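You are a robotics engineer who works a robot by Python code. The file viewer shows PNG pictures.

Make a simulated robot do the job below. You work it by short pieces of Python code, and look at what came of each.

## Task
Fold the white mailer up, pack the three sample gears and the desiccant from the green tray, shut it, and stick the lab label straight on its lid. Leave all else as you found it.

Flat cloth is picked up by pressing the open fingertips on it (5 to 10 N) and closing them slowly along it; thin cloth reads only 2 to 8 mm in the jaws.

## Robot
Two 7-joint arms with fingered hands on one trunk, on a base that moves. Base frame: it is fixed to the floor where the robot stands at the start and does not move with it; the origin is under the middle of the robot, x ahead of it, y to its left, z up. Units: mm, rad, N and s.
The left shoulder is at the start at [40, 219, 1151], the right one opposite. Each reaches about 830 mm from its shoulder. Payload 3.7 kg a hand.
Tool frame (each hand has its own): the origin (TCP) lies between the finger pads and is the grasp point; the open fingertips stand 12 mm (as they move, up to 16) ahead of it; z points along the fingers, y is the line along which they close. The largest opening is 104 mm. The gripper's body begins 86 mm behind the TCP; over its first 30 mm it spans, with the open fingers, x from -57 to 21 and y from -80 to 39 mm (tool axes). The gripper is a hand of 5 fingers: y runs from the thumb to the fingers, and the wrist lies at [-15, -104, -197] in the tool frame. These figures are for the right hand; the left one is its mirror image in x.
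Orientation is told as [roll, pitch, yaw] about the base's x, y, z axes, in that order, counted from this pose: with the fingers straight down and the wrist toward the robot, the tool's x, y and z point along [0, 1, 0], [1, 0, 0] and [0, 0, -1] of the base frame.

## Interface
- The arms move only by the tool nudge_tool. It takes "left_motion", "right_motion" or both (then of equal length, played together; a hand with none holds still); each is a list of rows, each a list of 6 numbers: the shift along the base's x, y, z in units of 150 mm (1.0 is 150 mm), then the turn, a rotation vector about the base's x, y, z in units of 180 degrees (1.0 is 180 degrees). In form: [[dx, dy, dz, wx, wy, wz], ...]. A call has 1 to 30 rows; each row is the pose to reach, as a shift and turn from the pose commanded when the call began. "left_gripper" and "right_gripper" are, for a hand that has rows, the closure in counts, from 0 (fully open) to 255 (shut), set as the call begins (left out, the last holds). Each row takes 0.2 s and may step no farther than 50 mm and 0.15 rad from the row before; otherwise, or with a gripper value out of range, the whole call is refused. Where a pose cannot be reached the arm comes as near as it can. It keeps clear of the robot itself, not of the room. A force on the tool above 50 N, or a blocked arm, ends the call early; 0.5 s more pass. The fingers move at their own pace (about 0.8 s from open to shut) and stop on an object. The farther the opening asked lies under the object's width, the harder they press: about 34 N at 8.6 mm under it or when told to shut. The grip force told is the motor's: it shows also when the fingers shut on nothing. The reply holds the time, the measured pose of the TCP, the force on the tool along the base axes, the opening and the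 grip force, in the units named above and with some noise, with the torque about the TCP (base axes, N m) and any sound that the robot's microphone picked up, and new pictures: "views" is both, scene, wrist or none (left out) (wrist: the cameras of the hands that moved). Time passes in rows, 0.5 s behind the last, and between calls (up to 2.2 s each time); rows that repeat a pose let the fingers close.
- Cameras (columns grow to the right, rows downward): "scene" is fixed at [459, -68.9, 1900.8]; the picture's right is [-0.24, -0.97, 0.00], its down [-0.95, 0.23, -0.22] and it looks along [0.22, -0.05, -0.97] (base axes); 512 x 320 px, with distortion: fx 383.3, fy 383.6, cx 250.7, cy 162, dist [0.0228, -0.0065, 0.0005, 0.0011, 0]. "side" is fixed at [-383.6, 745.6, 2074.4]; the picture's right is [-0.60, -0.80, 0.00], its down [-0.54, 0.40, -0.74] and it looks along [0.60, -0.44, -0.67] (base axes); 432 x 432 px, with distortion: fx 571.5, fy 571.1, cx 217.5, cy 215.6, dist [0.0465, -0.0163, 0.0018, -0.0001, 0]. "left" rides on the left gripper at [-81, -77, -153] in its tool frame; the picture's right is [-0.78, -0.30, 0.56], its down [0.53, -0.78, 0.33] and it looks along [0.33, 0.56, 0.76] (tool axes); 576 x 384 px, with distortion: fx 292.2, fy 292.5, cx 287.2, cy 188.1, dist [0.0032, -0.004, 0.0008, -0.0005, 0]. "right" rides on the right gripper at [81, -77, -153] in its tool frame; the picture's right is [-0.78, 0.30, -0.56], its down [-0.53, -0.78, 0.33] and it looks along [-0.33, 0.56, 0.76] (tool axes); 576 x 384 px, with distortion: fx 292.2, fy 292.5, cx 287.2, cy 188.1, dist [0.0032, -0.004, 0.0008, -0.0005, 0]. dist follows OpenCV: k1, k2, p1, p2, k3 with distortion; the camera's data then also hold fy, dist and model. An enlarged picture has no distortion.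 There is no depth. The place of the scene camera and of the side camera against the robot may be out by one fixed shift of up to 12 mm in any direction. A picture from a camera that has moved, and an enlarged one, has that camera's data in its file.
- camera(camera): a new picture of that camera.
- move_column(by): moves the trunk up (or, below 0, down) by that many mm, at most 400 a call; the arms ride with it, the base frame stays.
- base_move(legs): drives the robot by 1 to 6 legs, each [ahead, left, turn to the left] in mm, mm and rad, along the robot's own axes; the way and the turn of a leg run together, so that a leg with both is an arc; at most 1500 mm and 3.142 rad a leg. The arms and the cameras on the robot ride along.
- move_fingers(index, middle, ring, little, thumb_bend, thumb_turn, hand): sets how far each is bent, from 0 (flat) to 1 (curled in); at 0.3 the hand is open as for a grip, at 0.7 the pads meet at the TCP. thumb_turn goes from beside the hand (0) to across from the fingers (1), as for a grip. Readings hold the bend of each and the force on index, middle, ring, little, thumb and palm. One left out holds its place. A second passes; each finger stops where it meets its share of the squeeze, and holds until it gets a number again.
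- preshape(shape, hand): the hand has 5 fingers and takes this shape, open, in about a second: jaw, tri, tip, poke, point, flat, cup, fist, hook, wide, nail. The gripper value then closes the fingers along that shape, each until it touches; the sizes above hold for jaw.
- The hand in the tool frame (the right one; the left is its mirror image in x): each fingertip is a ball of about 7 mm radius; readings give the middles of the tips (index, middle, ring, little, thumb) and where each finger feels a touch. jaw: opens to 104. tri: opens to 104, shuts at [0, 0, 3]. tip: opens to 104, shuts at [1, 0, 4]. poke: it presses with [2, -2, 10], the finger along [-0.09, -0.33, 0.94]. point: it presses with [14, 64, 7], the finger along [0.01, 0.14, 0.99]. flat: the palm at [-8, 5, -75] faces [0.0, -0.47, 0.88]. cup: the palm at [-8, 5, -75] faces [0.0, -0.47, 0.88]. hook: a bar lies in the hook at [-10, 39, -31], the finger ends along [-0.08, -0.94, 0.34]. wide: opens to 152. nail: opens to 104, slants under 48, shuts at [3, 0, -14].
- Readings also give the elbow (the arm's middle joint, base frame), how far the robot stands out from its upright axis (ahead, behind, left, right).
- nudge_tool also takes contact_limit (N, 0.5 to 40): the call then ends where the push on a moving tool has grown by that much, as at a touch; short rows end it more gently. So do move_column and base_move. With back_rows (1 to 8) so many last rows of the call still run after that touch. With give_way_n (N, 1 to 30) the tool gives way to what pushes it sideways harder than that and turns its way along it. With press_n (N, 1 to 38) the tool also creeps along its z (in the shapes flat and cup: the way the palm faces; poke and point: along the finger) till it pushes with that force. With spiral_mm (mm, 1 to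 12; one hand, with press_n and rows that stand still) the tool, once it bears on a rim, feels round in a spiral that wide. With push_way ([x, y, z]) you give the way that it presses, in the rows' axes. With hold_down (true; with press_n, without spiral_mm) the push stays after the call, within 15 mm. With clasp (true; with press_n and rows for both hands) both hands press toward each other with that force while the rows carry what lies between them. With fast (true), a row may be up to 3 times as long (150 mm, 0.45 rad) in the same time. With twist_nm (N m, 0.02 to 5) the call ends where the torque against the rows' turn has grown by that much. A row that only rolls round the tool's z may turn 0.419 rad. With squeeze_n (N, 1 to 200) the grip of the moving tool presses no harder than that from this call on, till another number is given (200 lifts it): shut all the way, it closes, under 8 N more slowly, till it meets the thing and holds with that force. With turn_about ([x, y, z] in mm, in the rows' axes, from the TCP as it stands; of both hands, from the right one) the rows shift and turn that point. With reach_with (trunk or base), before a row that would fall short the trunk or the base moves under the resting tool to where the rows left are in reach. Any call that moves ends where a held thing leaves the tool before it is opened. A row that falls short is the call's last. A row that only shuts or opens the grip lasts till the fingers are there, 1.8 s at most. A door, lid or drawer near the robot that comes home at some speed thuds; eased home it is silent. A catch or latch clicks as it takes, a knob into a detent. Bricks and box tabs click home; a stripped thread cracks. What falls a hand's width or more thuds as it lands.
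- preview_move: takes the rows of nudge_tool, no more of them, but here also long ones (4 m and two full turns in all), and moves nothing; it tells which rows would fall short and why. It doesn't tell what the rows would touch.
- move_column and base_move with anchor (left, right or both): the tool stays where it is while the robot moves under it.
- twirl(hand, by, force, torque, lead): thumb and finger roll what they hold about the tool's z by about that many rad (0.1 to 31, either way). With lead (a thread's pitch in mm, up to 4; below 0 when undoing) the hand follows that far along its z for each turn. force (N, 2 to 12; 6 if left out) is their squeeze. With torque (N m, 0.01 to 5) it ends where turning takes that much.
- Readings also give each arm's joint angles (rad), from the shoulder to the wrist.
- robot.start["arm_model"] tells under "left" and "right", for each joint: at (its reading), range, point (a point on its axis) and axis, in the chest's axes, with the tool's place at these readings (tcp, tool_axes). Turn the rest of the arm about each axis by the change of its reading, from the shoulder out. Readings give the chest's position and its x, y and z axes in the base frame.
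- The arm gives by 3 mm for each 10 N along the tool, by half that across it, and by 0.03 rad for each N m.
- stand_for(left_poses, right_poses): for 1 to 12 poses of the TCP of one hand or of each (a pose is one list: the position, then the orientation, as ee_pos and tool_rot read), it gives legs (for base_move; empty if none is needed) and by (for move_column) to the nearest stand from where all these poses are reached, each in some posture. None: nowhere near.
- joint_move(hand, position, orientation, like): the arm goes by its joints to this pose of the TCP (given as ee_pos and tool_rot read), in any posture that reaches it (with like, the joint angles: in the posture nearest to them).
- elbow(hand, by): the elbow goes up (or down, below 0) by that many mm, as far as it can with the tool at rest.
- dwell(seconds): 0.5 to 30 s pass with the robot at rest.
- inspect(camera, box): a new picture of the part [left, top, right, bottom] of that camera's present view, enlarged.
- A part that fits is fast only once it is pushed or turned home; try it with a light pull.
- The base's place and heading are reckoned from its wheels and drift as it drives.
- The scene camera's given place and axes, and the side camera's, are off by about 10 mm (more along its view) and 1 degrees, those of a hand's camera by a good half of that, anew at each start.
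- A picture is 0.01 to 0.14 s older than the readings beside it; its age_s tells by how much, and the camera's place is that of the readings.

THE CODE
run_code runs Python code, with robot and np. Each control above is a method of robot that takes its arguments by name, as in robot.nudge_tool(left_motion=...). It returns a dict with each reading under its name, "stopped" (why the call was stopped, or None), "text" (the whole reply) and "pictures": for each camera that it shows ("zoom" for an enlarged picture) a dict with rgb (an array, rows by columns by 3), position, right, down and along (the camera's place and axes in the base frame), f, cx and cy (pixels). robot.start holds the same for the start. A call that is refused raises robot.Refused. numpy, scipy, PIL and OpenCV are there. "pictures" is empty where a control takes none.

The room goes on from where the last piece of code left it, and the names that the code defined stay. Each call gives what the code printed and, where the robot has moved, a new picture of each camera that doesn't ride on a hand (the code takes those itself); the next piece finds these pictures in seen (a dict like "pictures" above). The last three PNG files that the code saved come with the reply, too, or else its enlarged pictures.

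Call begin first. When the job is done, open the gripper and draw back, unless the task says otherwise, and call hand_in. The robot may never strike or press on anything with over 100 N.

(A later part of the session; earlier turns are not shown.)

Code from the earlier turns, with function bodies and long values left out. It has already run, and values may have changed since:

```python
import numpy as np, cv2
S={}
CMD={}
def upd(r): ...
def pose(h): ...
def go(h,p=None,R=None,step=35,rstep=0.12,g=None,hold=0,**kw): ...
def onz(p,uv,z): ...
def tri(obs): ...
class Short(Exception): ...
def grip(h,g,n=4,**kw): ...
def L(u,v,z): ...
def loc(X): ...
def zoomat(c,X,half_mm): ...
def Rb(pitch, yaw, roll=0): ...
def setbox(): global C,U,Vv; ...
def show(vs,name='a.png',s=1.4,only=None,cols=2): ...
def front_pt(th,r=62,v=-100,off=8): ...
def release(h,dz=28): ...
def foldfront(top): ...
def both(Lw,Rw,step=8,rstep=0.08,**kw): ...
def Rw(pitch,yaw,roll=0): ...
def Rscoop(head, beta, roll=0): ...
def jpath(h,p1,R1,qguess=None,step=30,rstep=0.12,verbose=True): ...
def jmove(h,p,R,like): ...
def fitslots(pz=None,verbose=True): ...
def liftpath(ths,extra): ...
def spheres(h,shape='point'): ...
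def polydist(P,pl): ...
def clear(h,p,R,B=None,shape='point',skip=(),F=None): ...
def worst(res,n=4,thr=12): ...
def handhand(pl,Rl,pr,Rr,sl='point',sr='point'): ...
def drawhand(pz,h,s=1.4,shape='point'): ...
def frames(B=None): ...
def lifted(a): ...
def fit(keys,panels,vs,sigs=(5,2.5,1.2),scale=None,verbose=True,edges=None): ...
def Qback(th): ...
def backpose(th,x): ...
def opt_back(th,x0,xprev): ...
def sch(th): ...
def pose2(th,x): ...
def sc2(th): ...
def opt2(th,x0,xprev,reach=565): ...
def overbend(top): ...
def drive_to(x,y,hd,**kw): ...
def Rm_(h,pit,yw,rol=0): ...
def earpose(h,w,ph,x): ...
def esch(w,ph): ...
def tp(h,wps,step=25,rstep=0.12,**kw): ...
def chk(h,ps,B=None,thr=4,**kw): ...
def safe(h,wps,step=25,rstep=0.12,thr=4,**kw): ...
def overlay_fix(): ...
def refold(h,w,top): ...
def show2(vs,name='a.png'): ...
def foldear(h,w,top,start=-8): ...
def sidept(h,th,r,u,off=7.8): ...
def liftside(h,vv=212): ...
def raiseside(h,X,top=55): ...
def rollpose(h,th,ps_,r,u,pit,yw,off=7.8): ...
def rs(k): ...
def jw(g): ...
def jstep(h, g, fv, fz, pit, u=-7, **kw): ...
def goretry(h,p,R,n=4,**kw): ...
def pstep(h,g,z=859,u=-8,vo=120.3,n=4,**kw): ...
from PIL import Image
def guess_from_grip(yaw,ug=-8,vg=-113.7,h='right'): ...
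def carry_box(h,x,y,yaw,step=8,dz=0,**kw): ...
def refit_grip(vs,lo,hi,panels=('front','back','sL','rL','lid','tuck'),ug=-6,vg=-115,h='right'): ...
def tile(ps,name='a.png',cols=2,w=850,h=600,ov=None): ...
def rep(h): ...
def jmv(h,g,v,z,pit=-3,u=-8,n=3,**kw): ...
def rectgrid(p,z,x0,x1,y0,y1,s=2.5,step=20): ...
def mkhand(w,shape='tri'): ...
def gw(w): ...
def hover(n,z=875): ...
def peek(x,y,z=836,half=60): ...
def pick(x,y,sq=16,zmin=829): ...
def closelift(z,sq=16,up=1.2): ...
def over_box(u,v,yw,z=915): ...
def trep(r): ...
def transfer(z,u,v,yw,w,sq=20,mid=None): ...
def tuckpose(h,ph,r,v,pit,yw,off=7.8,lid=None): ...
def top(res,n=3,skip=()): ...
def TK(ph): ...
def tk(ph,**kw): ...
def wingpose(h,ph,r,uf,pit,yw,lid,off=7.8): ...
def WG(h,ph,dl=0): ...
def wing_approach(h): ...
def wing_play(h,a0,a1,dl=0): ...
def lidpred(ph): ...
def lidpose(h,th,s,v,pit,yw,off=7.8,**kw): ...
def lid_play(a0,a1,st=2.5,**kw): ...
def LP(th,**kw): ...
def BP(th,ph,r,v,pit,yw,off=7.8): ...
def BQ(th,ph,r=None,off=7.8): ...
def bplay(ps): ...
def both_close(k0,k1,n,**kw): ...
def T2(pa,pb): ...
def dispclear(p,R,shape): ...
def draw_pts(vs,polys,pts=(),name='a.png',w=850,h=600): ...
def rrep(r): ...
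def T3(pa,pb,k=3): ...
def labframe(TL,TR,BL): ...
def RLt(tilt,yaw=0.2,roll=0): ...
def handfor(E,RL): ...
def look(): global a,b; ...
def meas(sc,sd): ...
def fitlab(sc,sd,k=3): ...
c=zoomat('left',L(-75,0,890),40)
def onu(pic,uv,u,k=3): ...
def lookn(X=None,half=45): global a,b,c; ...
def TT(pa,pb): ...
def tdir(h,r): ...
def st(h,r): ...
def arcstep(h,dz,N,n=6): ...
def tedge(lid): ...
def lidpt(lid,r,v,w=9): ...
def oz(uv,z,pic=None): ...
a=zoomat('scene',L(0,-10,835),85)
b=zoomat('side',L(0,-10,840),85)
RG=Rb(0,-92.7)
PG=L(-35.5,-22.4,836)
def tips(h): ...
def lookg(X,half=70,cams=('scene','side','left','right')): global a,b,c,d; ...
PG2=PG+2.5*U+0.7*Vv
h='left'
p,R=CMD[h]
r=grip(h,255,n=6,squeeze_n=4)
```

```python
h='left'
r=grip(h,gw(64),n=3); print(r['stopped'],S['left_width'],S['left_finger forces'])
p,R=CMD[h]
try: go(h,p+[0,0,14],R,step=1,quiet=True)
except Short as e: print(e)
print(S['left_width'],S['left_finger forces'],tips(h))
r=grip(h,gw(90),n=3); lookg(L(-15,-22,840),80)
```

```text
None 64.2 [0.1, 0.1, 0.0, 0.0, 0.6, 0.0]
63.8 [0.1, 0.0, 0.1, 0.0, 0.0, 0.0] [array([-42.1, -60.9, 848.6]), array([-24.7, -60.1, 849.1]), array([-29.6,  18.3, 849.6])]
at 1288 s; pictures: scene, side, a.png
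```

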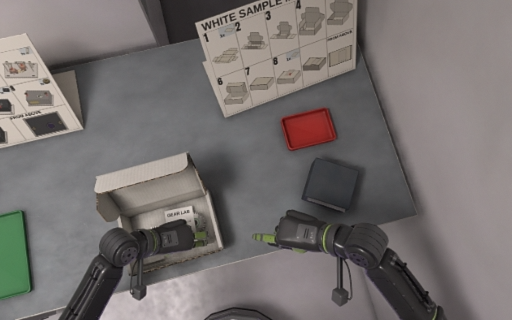

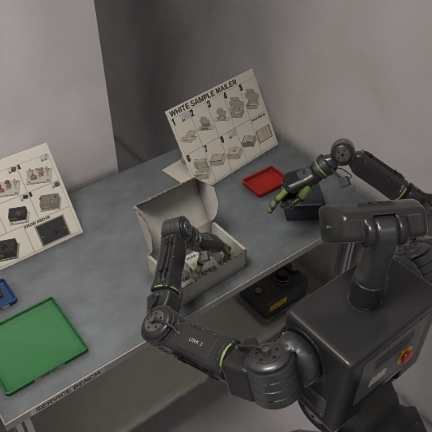

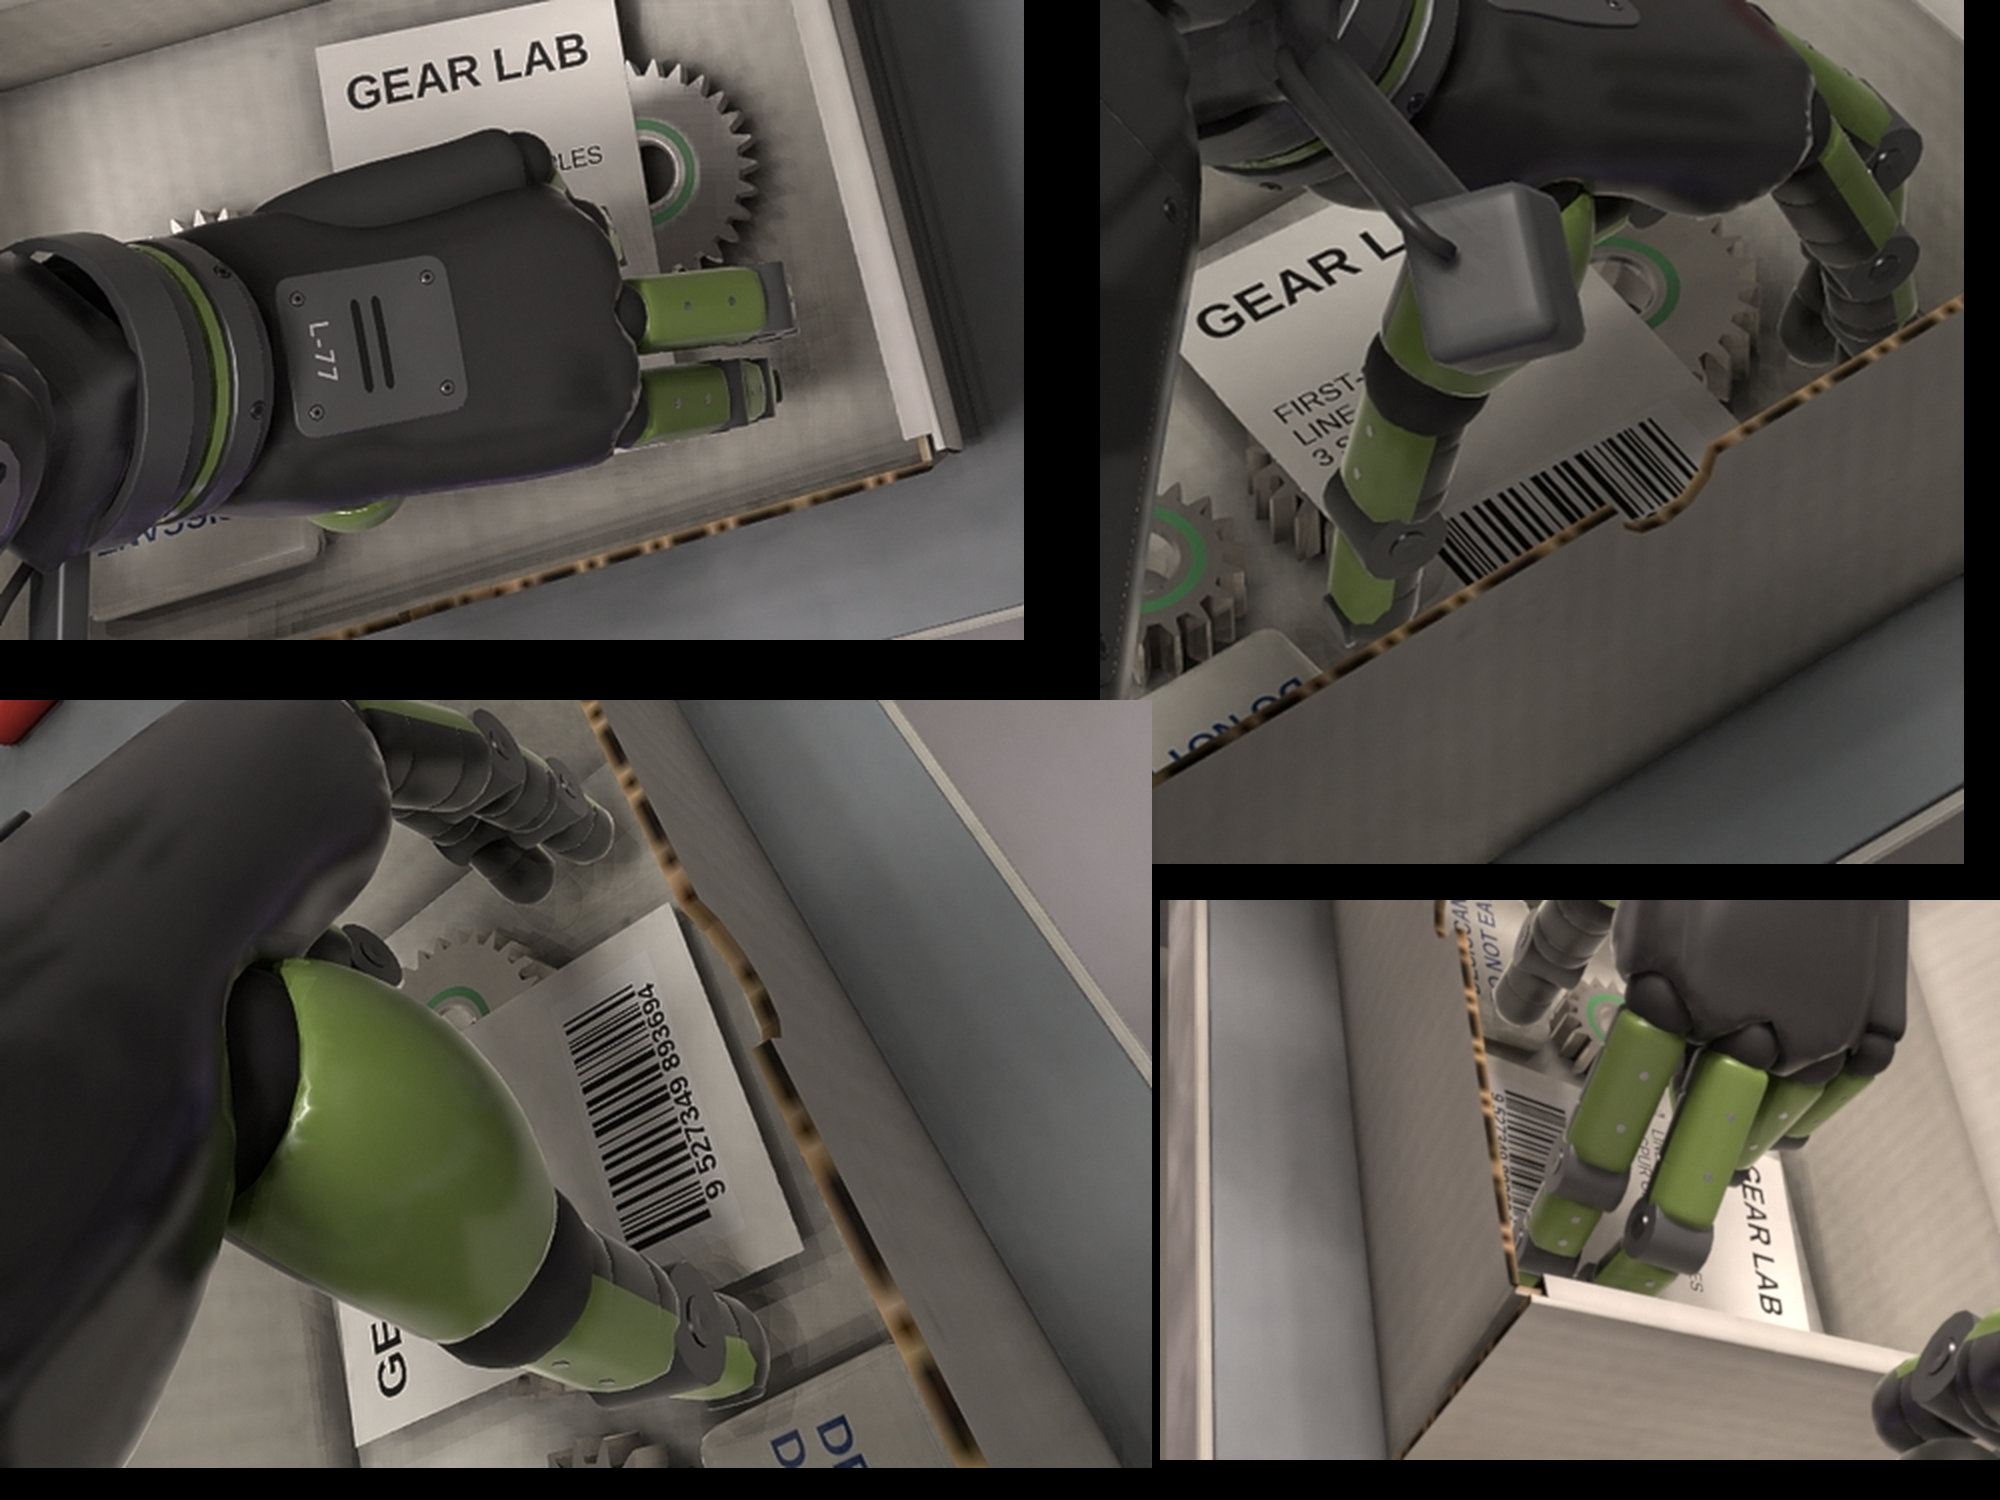

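```python
h='left'
q=[loc(onz(c,np.array([x])/2-0.25,832)[0]) for x in ((803,550),(670,203),(357,745))]
print([x.round(1) for x in q]); print('corrected',(q[0]+[-3.8,-5,0]).round(1),(q[1]+[-3.2,-4.3,0]).round(1))
a=zoomat('scene',L(10,-22,835),80); Image.fromarray(a['rgb']).resize((1536,960),Image.LANCZOS).save('a.png')
```

```text
[array([-42.3,  25.3, 832. ]), array([-48. , -50.8, 832. ]), array([ 72. ,  16.9, 832. ])]
corrected [-46.1  20.3 832. ] [-51.2 -55.1 832. ]
at 1288 s; pictures: a.png
```

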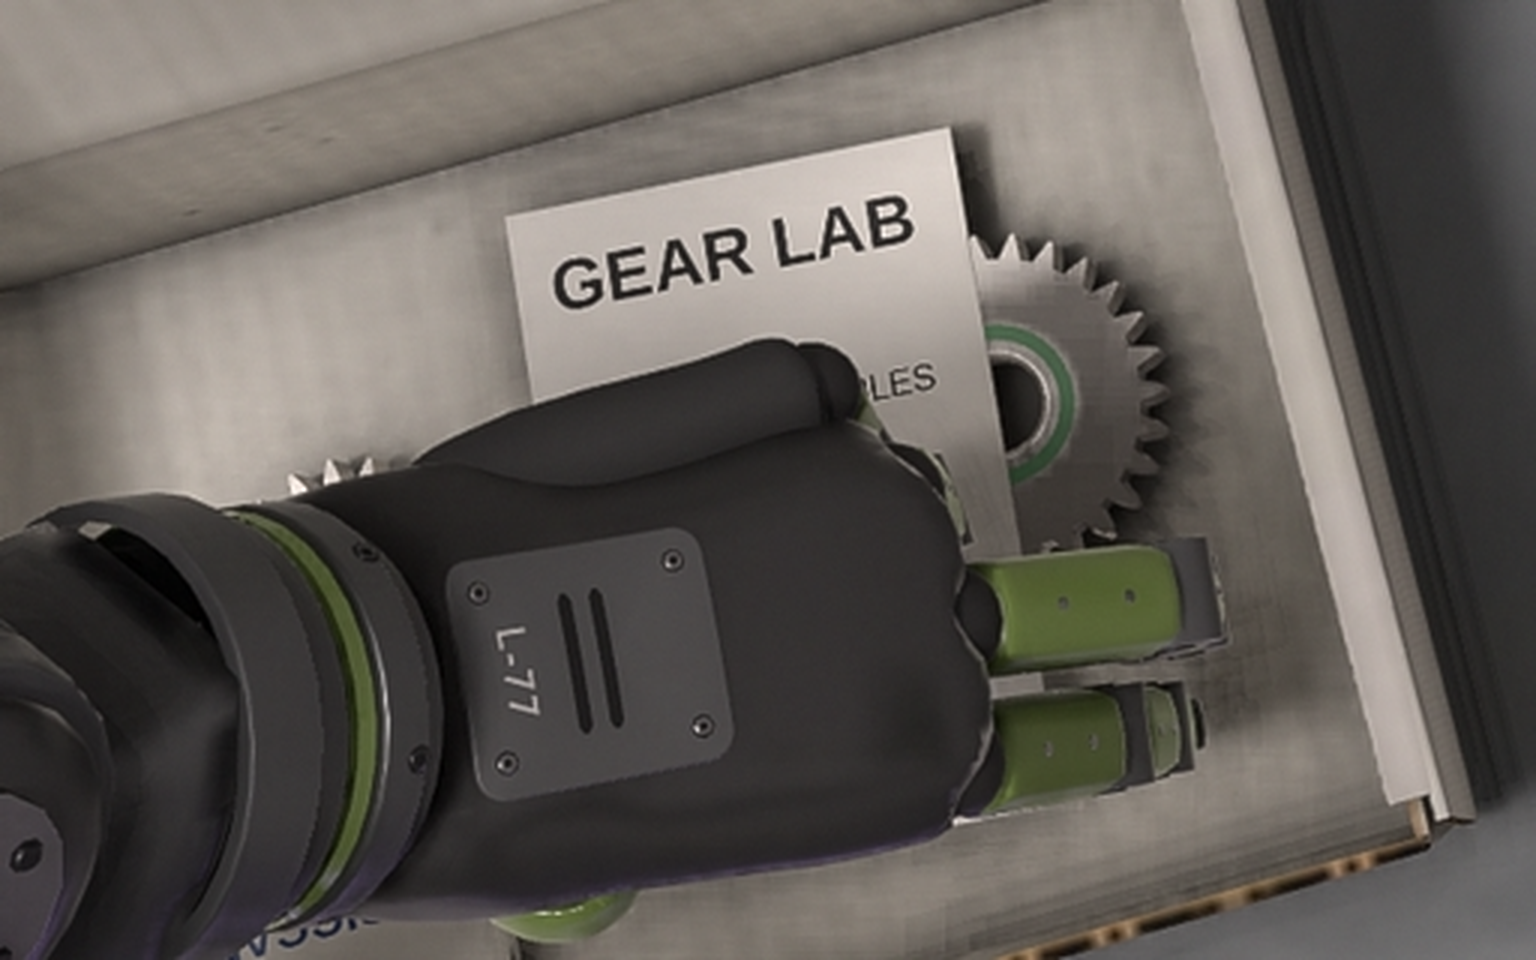

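```python
h='left'
tl,tr=oz((505,216),832.8),oz((950,127),832.8); yw=np.degrees(np.arctan2(-(tl-tr)[0],(tl-tr)[1])); print(tl,tr,yw)
ax=np.array([np.cos(np.radians(yw)),np.sin(np.radians(yw)),0]); g=(tl+tr)/2-ax*(114-18.5); print('grasp',g)
RG=Rb(-1.5,-90+yw); PG=L(g[0]+0.5,g[1]+0.6,836)
grip(h,gw(83),n=3)
go(h,PG+[0,0,14],RG,step=2,rstep=0.01,quiet=True); upd(robot.dwell(seconds=0.5)); print(tips(h),S['left_width'])
r=go(h,PG+[0,0,-6],RG,step=0.8,quiet=True,contact_limit=1.5); print(r['stopped']); r=upd(robot.dwell(seconds=0.5)); print(tips(h),S['left_finger forces'],r.get('left_touch'),loc(pose(h)[0]),loc(CMD[h][0]))
lookg(L(-25,-22,840))
```

```text
[ 67.2  12.4 832.8] [ 61.3 -63.6 832.8] -4.439058548503621
grasp [-30.96 -18.21 832.8 ]
[array([-44.1, -65.5, 848.7]), array([-25.7, -67.3, 848.3]), array([-26.5,  32. , 847.1])] 83.5
stopped in row 21 (left hand): the force on the tool changed by as much as was asked; the commanded pose now lies on the row's line, as far along as the tool got
[array([-43.6, -64.9, 831.7]), array([-25.2, -66.7, 831.3]), array([-26. ,  32.6, 830.5])] [0.0, 0.1, 0.0, 0.0, 1.3, 0.0] [None, None, None, None, [-3.0, -54.0, 10.3]] [-30.45 -16.68 834.4 ] [-30.57 -16.98 834.4 ]
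at 1297 s; pictures: scene, side, a.png
```

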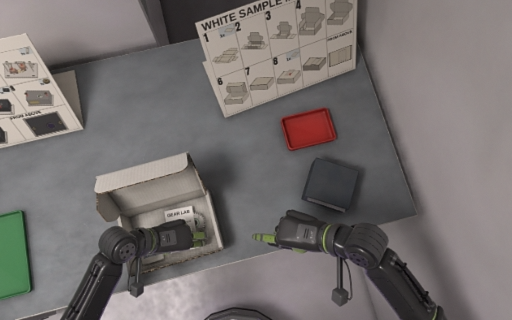

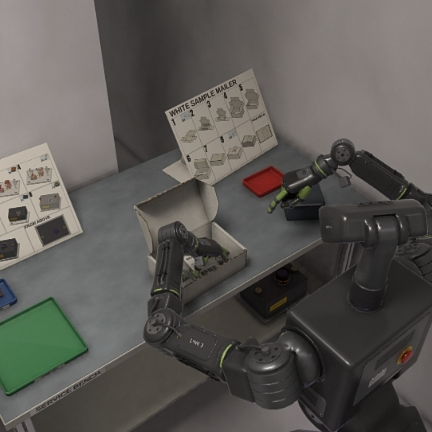

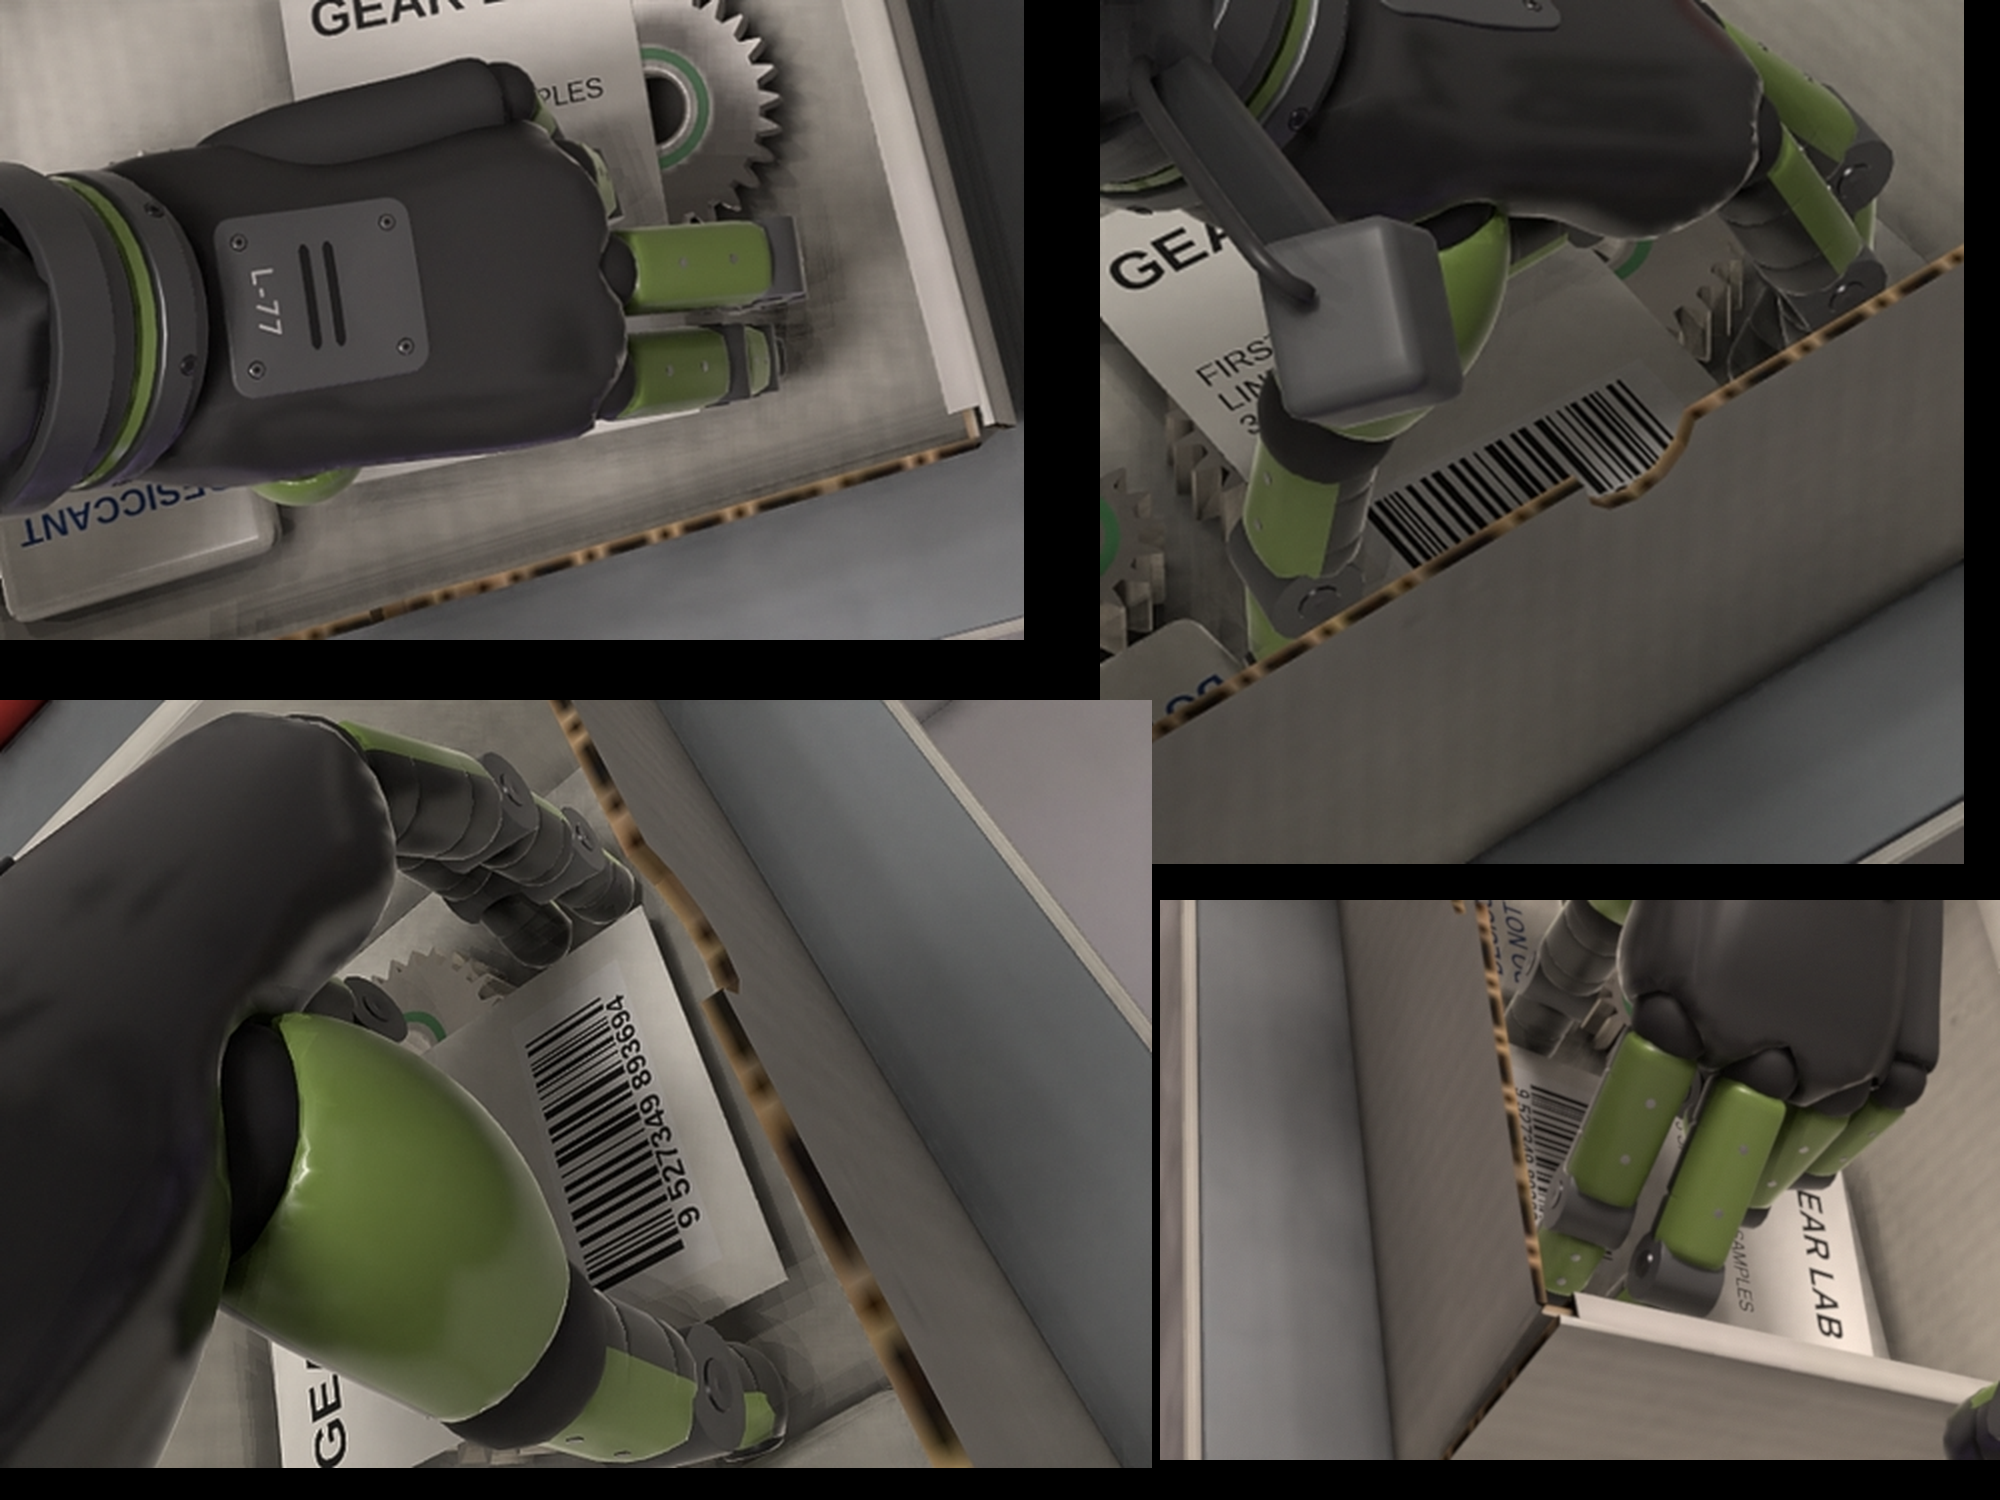

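```python
h='left'
r=grip(h,gw(68),n=6,squeeze_n=3); print(r['stopped'],S['left_width'],S['left_grip_force'],S['left_finger forces'],r.get('left_touch'),S['left_fingertips'],S['left_ft_force']); print(tips(h))
lookg(L(-25,-22,840))
```

```text
None 66.3 1.1 [0.9, 0.0, 0.0, 0.1, 3.2, 0.1] [[-8.7, 37.7, -11.6], None, None, None, [-2.9, -45.3, 7.2]] [[-9.4, 39.7, 3.9], [9.0, 36.7, 3.2], [25.0, -5.1, -59.0], [35.9, -7.1, -65.4], [0.3, -43.3, 3.1]] [-0.3, 1.0, 2.5]
[array([-43. , -55.6, 831.7]), array([-24.4, -54. , 832.3]), array([-27. ,  26.4, 830.8])]
at 1299 s; pictures: scene, side, a.png
```

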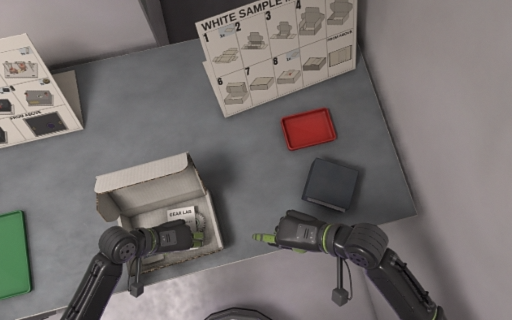

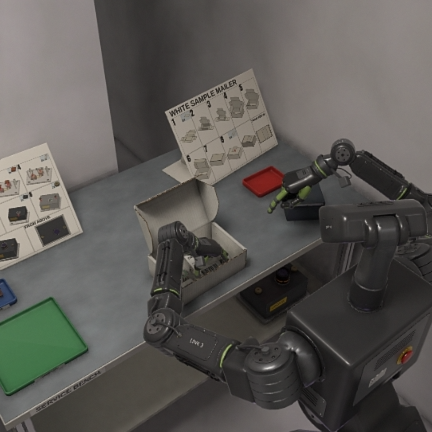

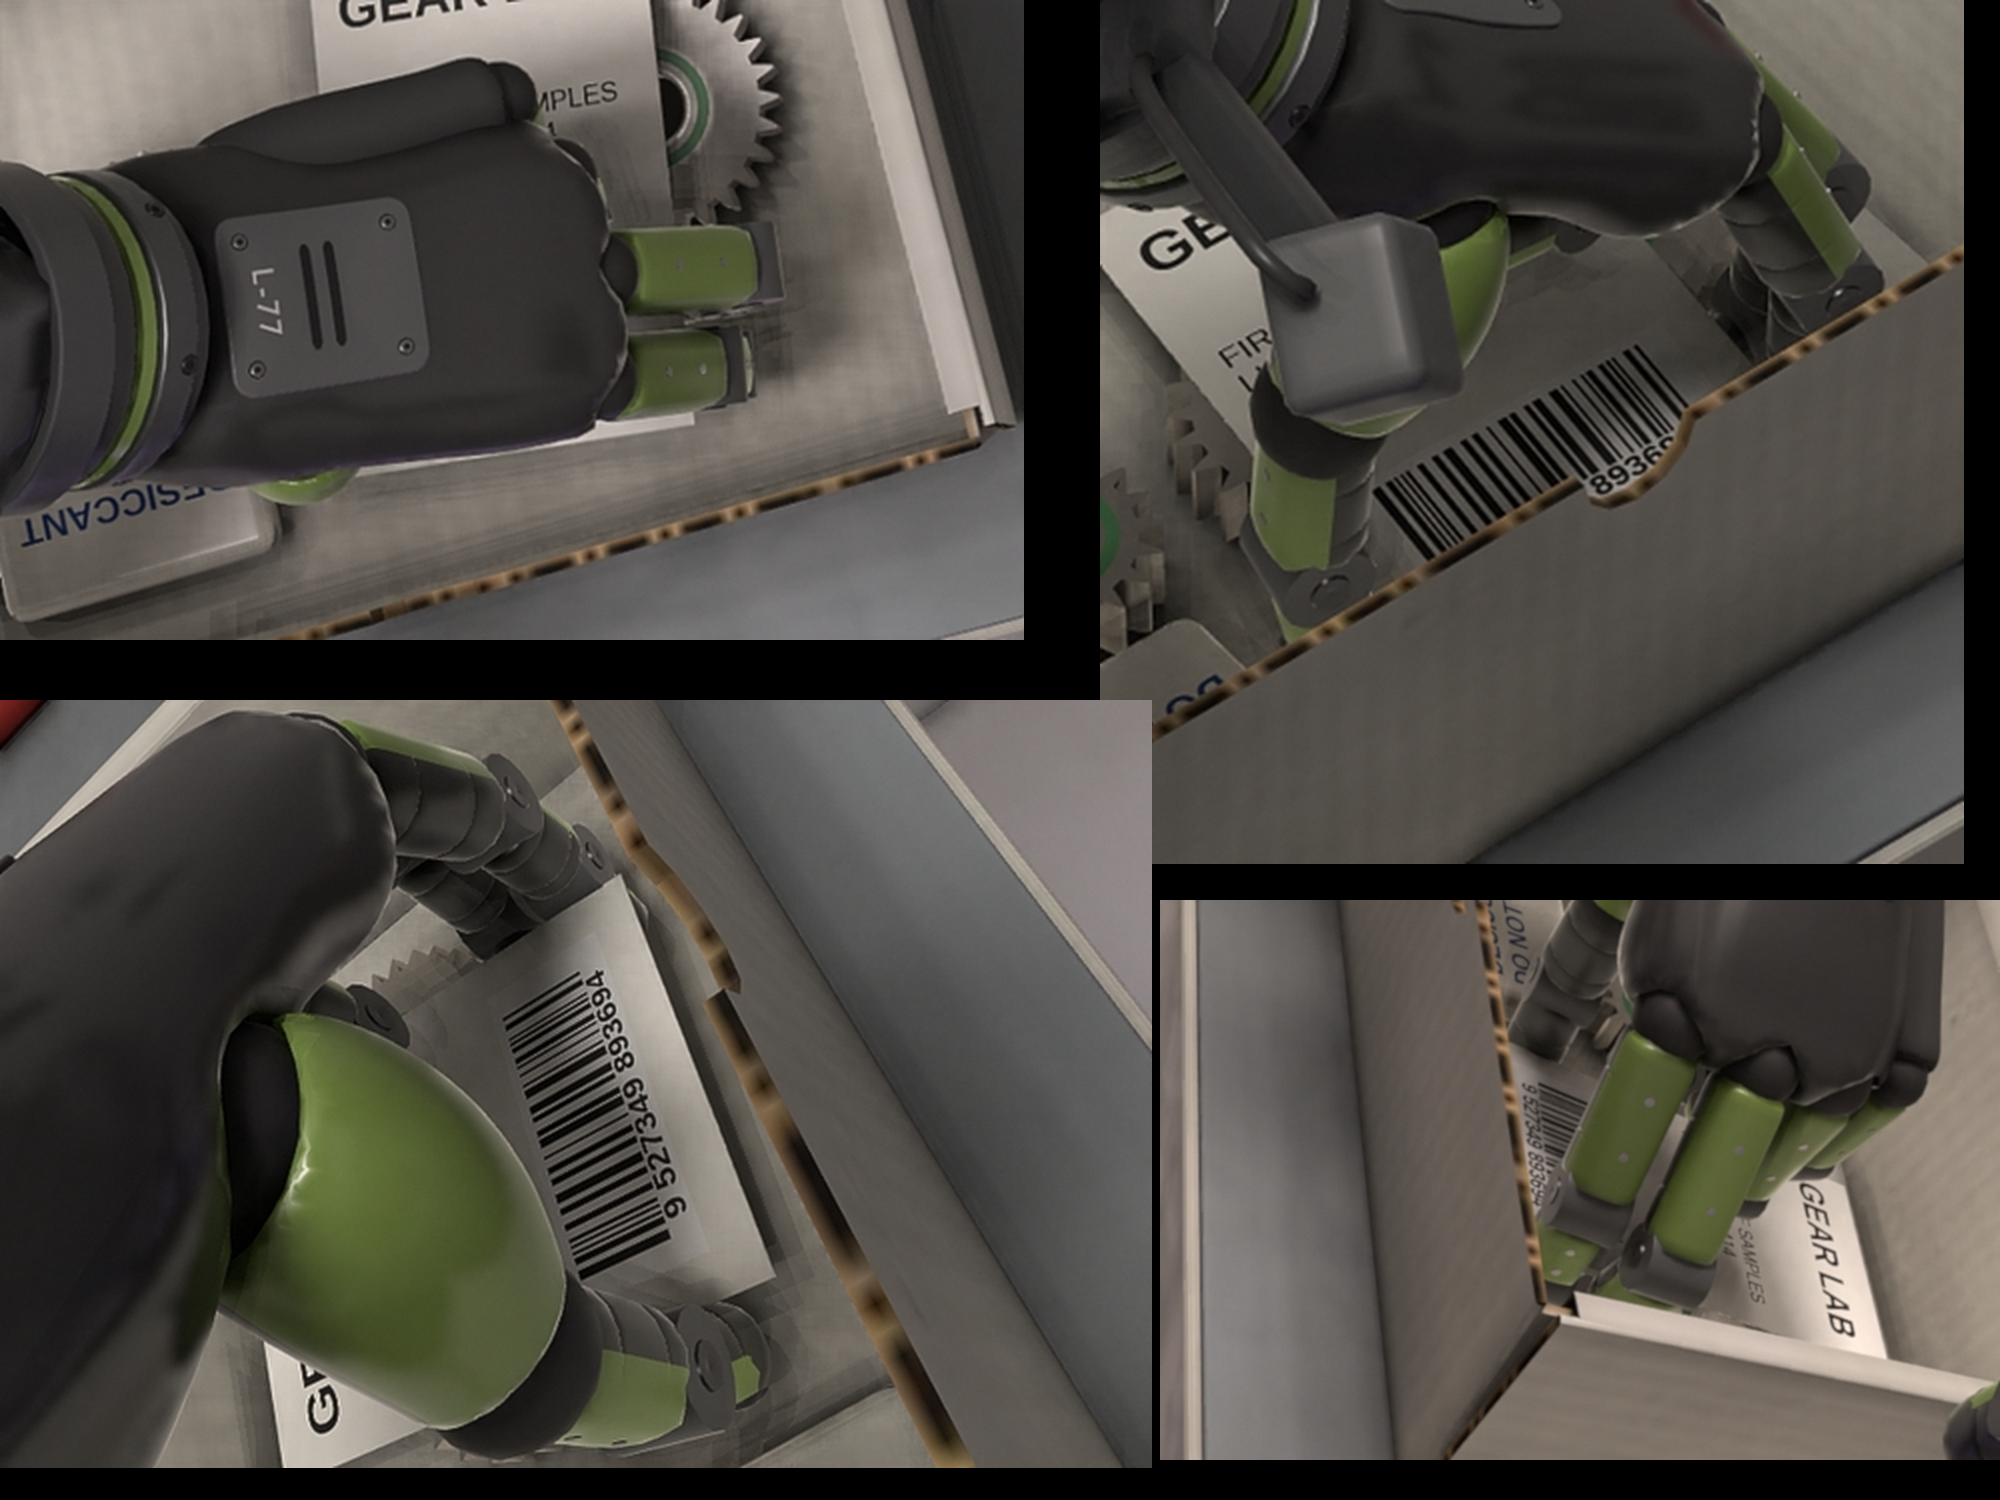

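```python
h='left'; p,R=CMD[h]
def rl(r): print(r['stopped'],S['left_width'],S['left_grip_force'],S['left_finger forces'],r.get('left_touch'),[S['left_fingertips'][i] for i in (0,1,4)],S['left_ft_force'])
try:
    r=go(h,p+[0,0,2],R,step=1,quiet=True,hold=1); rl(r)
    r=grip(h,gw(52),n=6,squeeze_n=3); rl(r)
    r=upd(robot.dwell(seconds=2)); rl(r)
except Short as e: print(e)
lookg(L(-15,-22,845),75)
```

```text
None 65.6 0.2 [0.8, 0.1, 0.0, 0.0, 0.8, 0.0] [[-9.6, 39.3, -11.1], None, None, None, [-1.4, -37.0, -2.8]] [[-8.1, 41.9, 3.6], [9.3, 38.1, 4.4], [0.3, -43.3, 3.1]] [0.3, -0.6, -0.9]
None 61.8 3.3 [2.8, 0.0, 0.0, 0.0, 3.0, 0.1] [[-8.9, 39.4, -11.9], None, None, None, [0.1, -36.7, -4.1]] [[-8.0, 38.5, 4.2], [9.3, 34.6, 3.2], [-0.1, -40.8, 2.9]] [-0.1, -0.3, -0.3]
None 61.8 3.0 [2.8, 0.1, 0.0, 0.0, 3.0, 0.1] [[-9.0, 38.6, -11.9], None, None, None, [-0.2, -35.9, -4.2]] [[-8.0, 38.5, 4.2], [9.3, 34.6, 3.2], [-0.1, -40.8, 2.9]] [-0.2, 0.8, 0.1]
at 1304 s; pictures: scene, side, a.png
```

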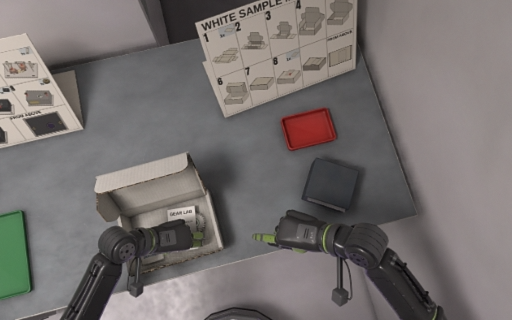

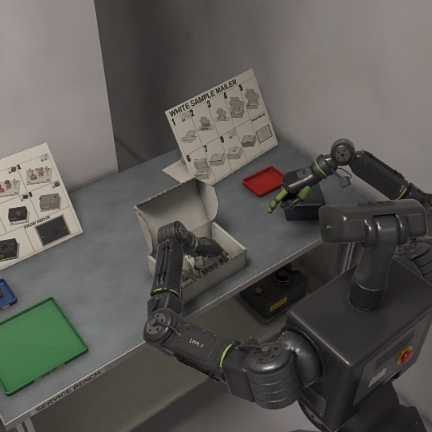

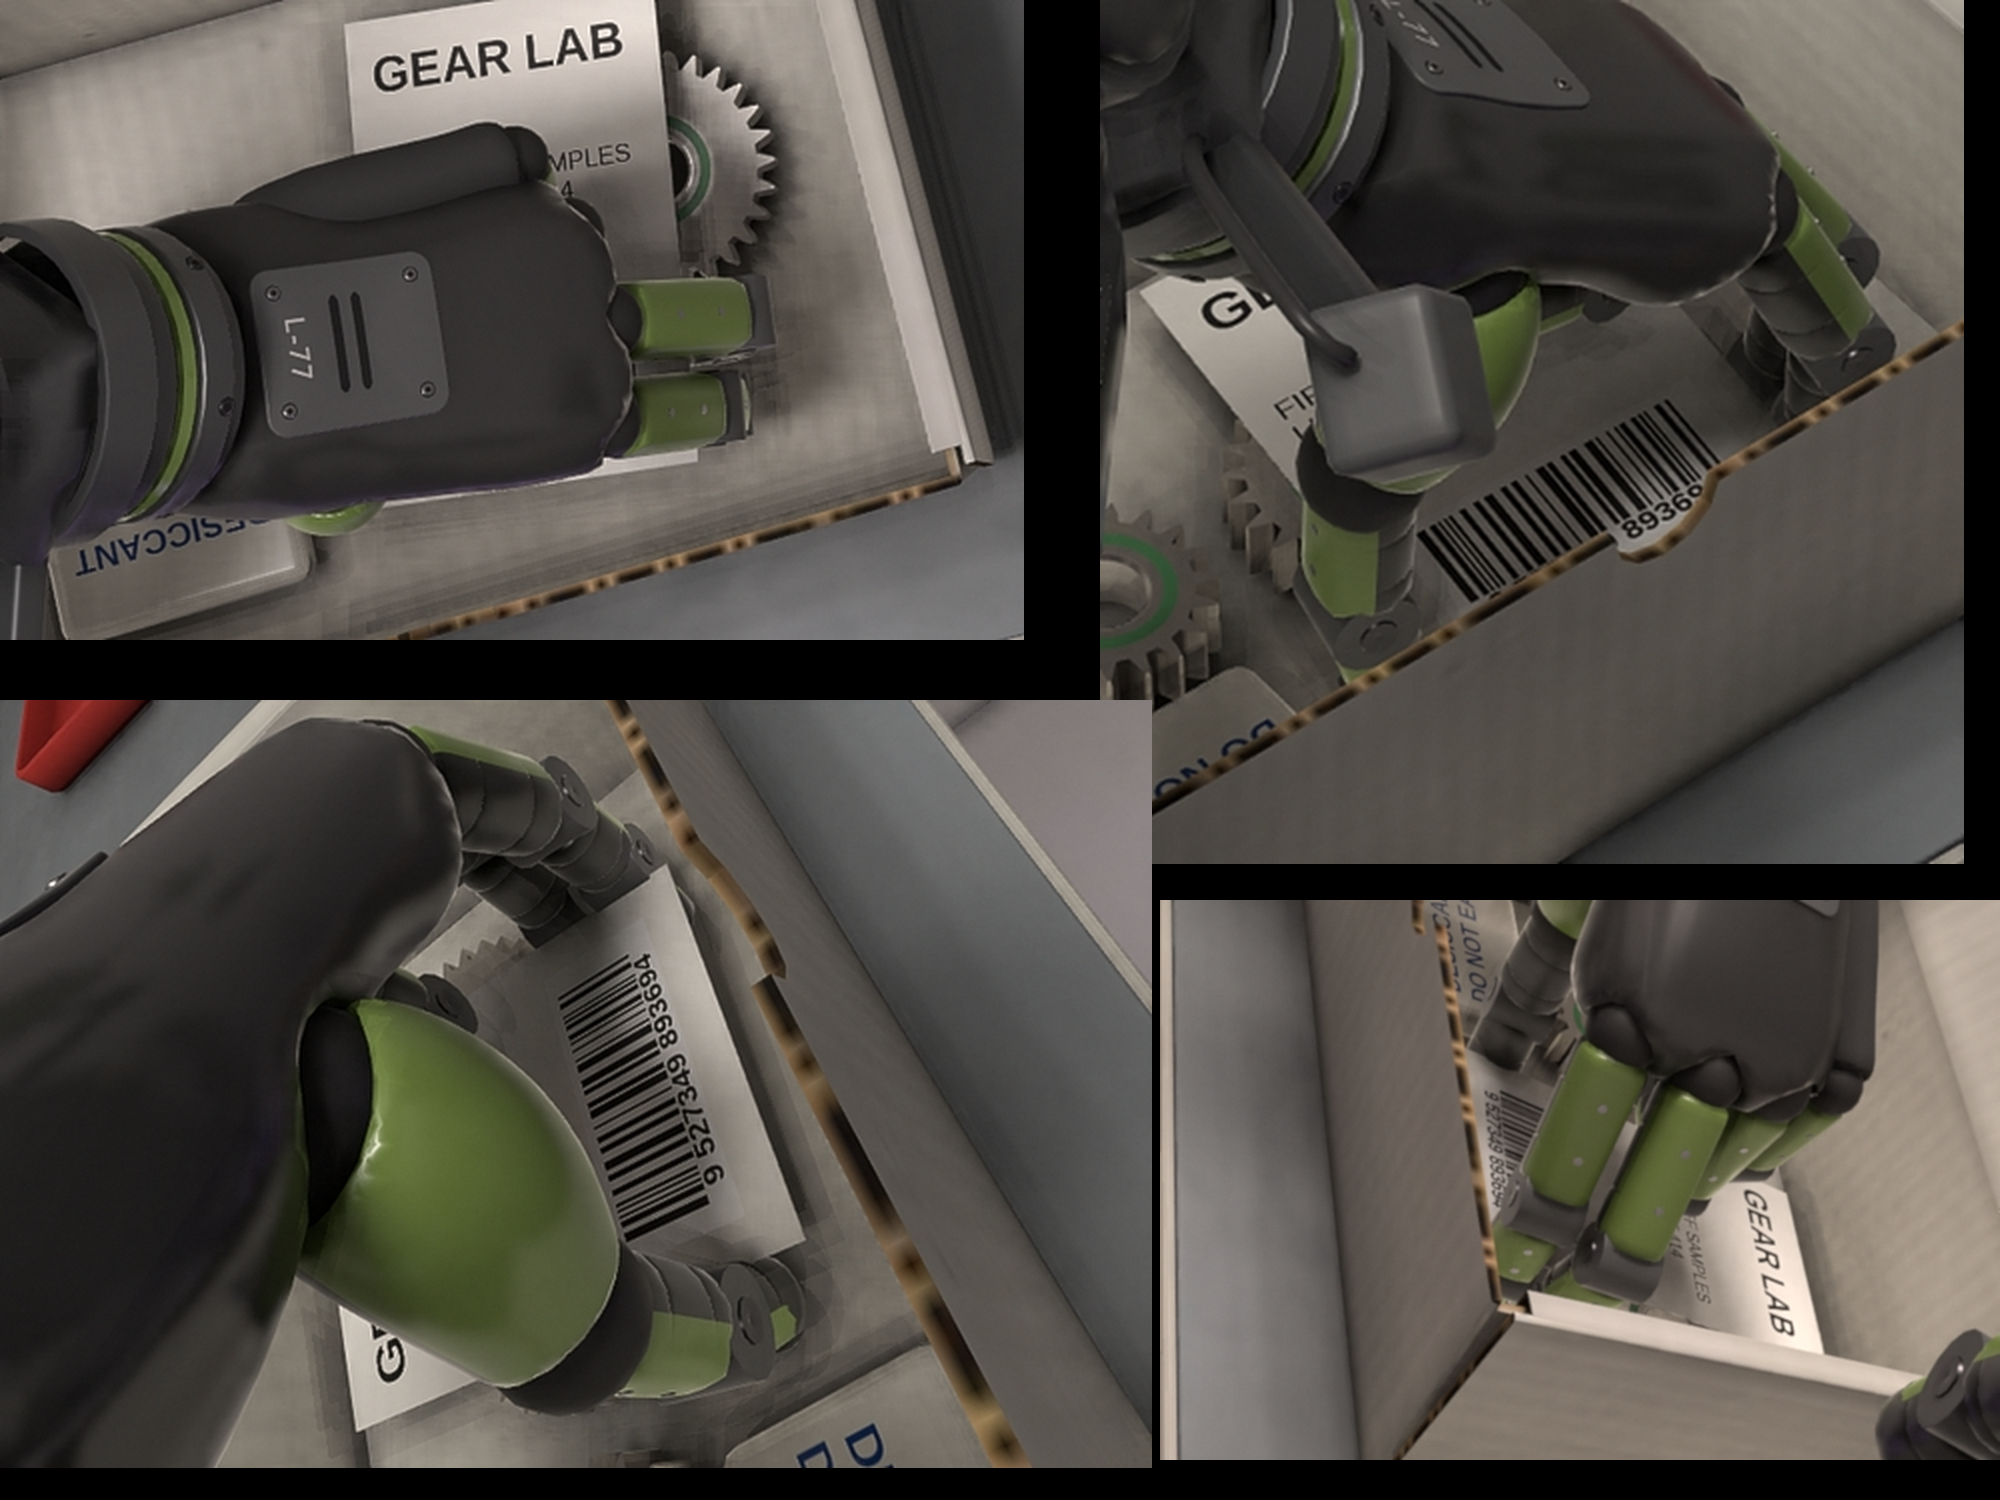

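```python
h='left'; p,R=CMD[h]
try:
    r=go(h,p+[0,0,25],R,step=2.5,quiet=True,hold=1); rl(r)
except Short as e: print(e)
lookg(L(0,-22,860),85)
```

```text
None 61.8 3.3 [2.8, 0.2, 0.1, 0.0, 3.0, 0.1] [[-9.4, 39.6, -11.8], None, None, None, [0.2, -36.7, -3.6]] [[-8.0, 38.5, 4.2], [9.3, 34.6, 3.2], [-0.1, -40.8, 2.9]] [-0.7, -0.4, 0.9]
at 1306 s; pictures: scene, side, a.png
```

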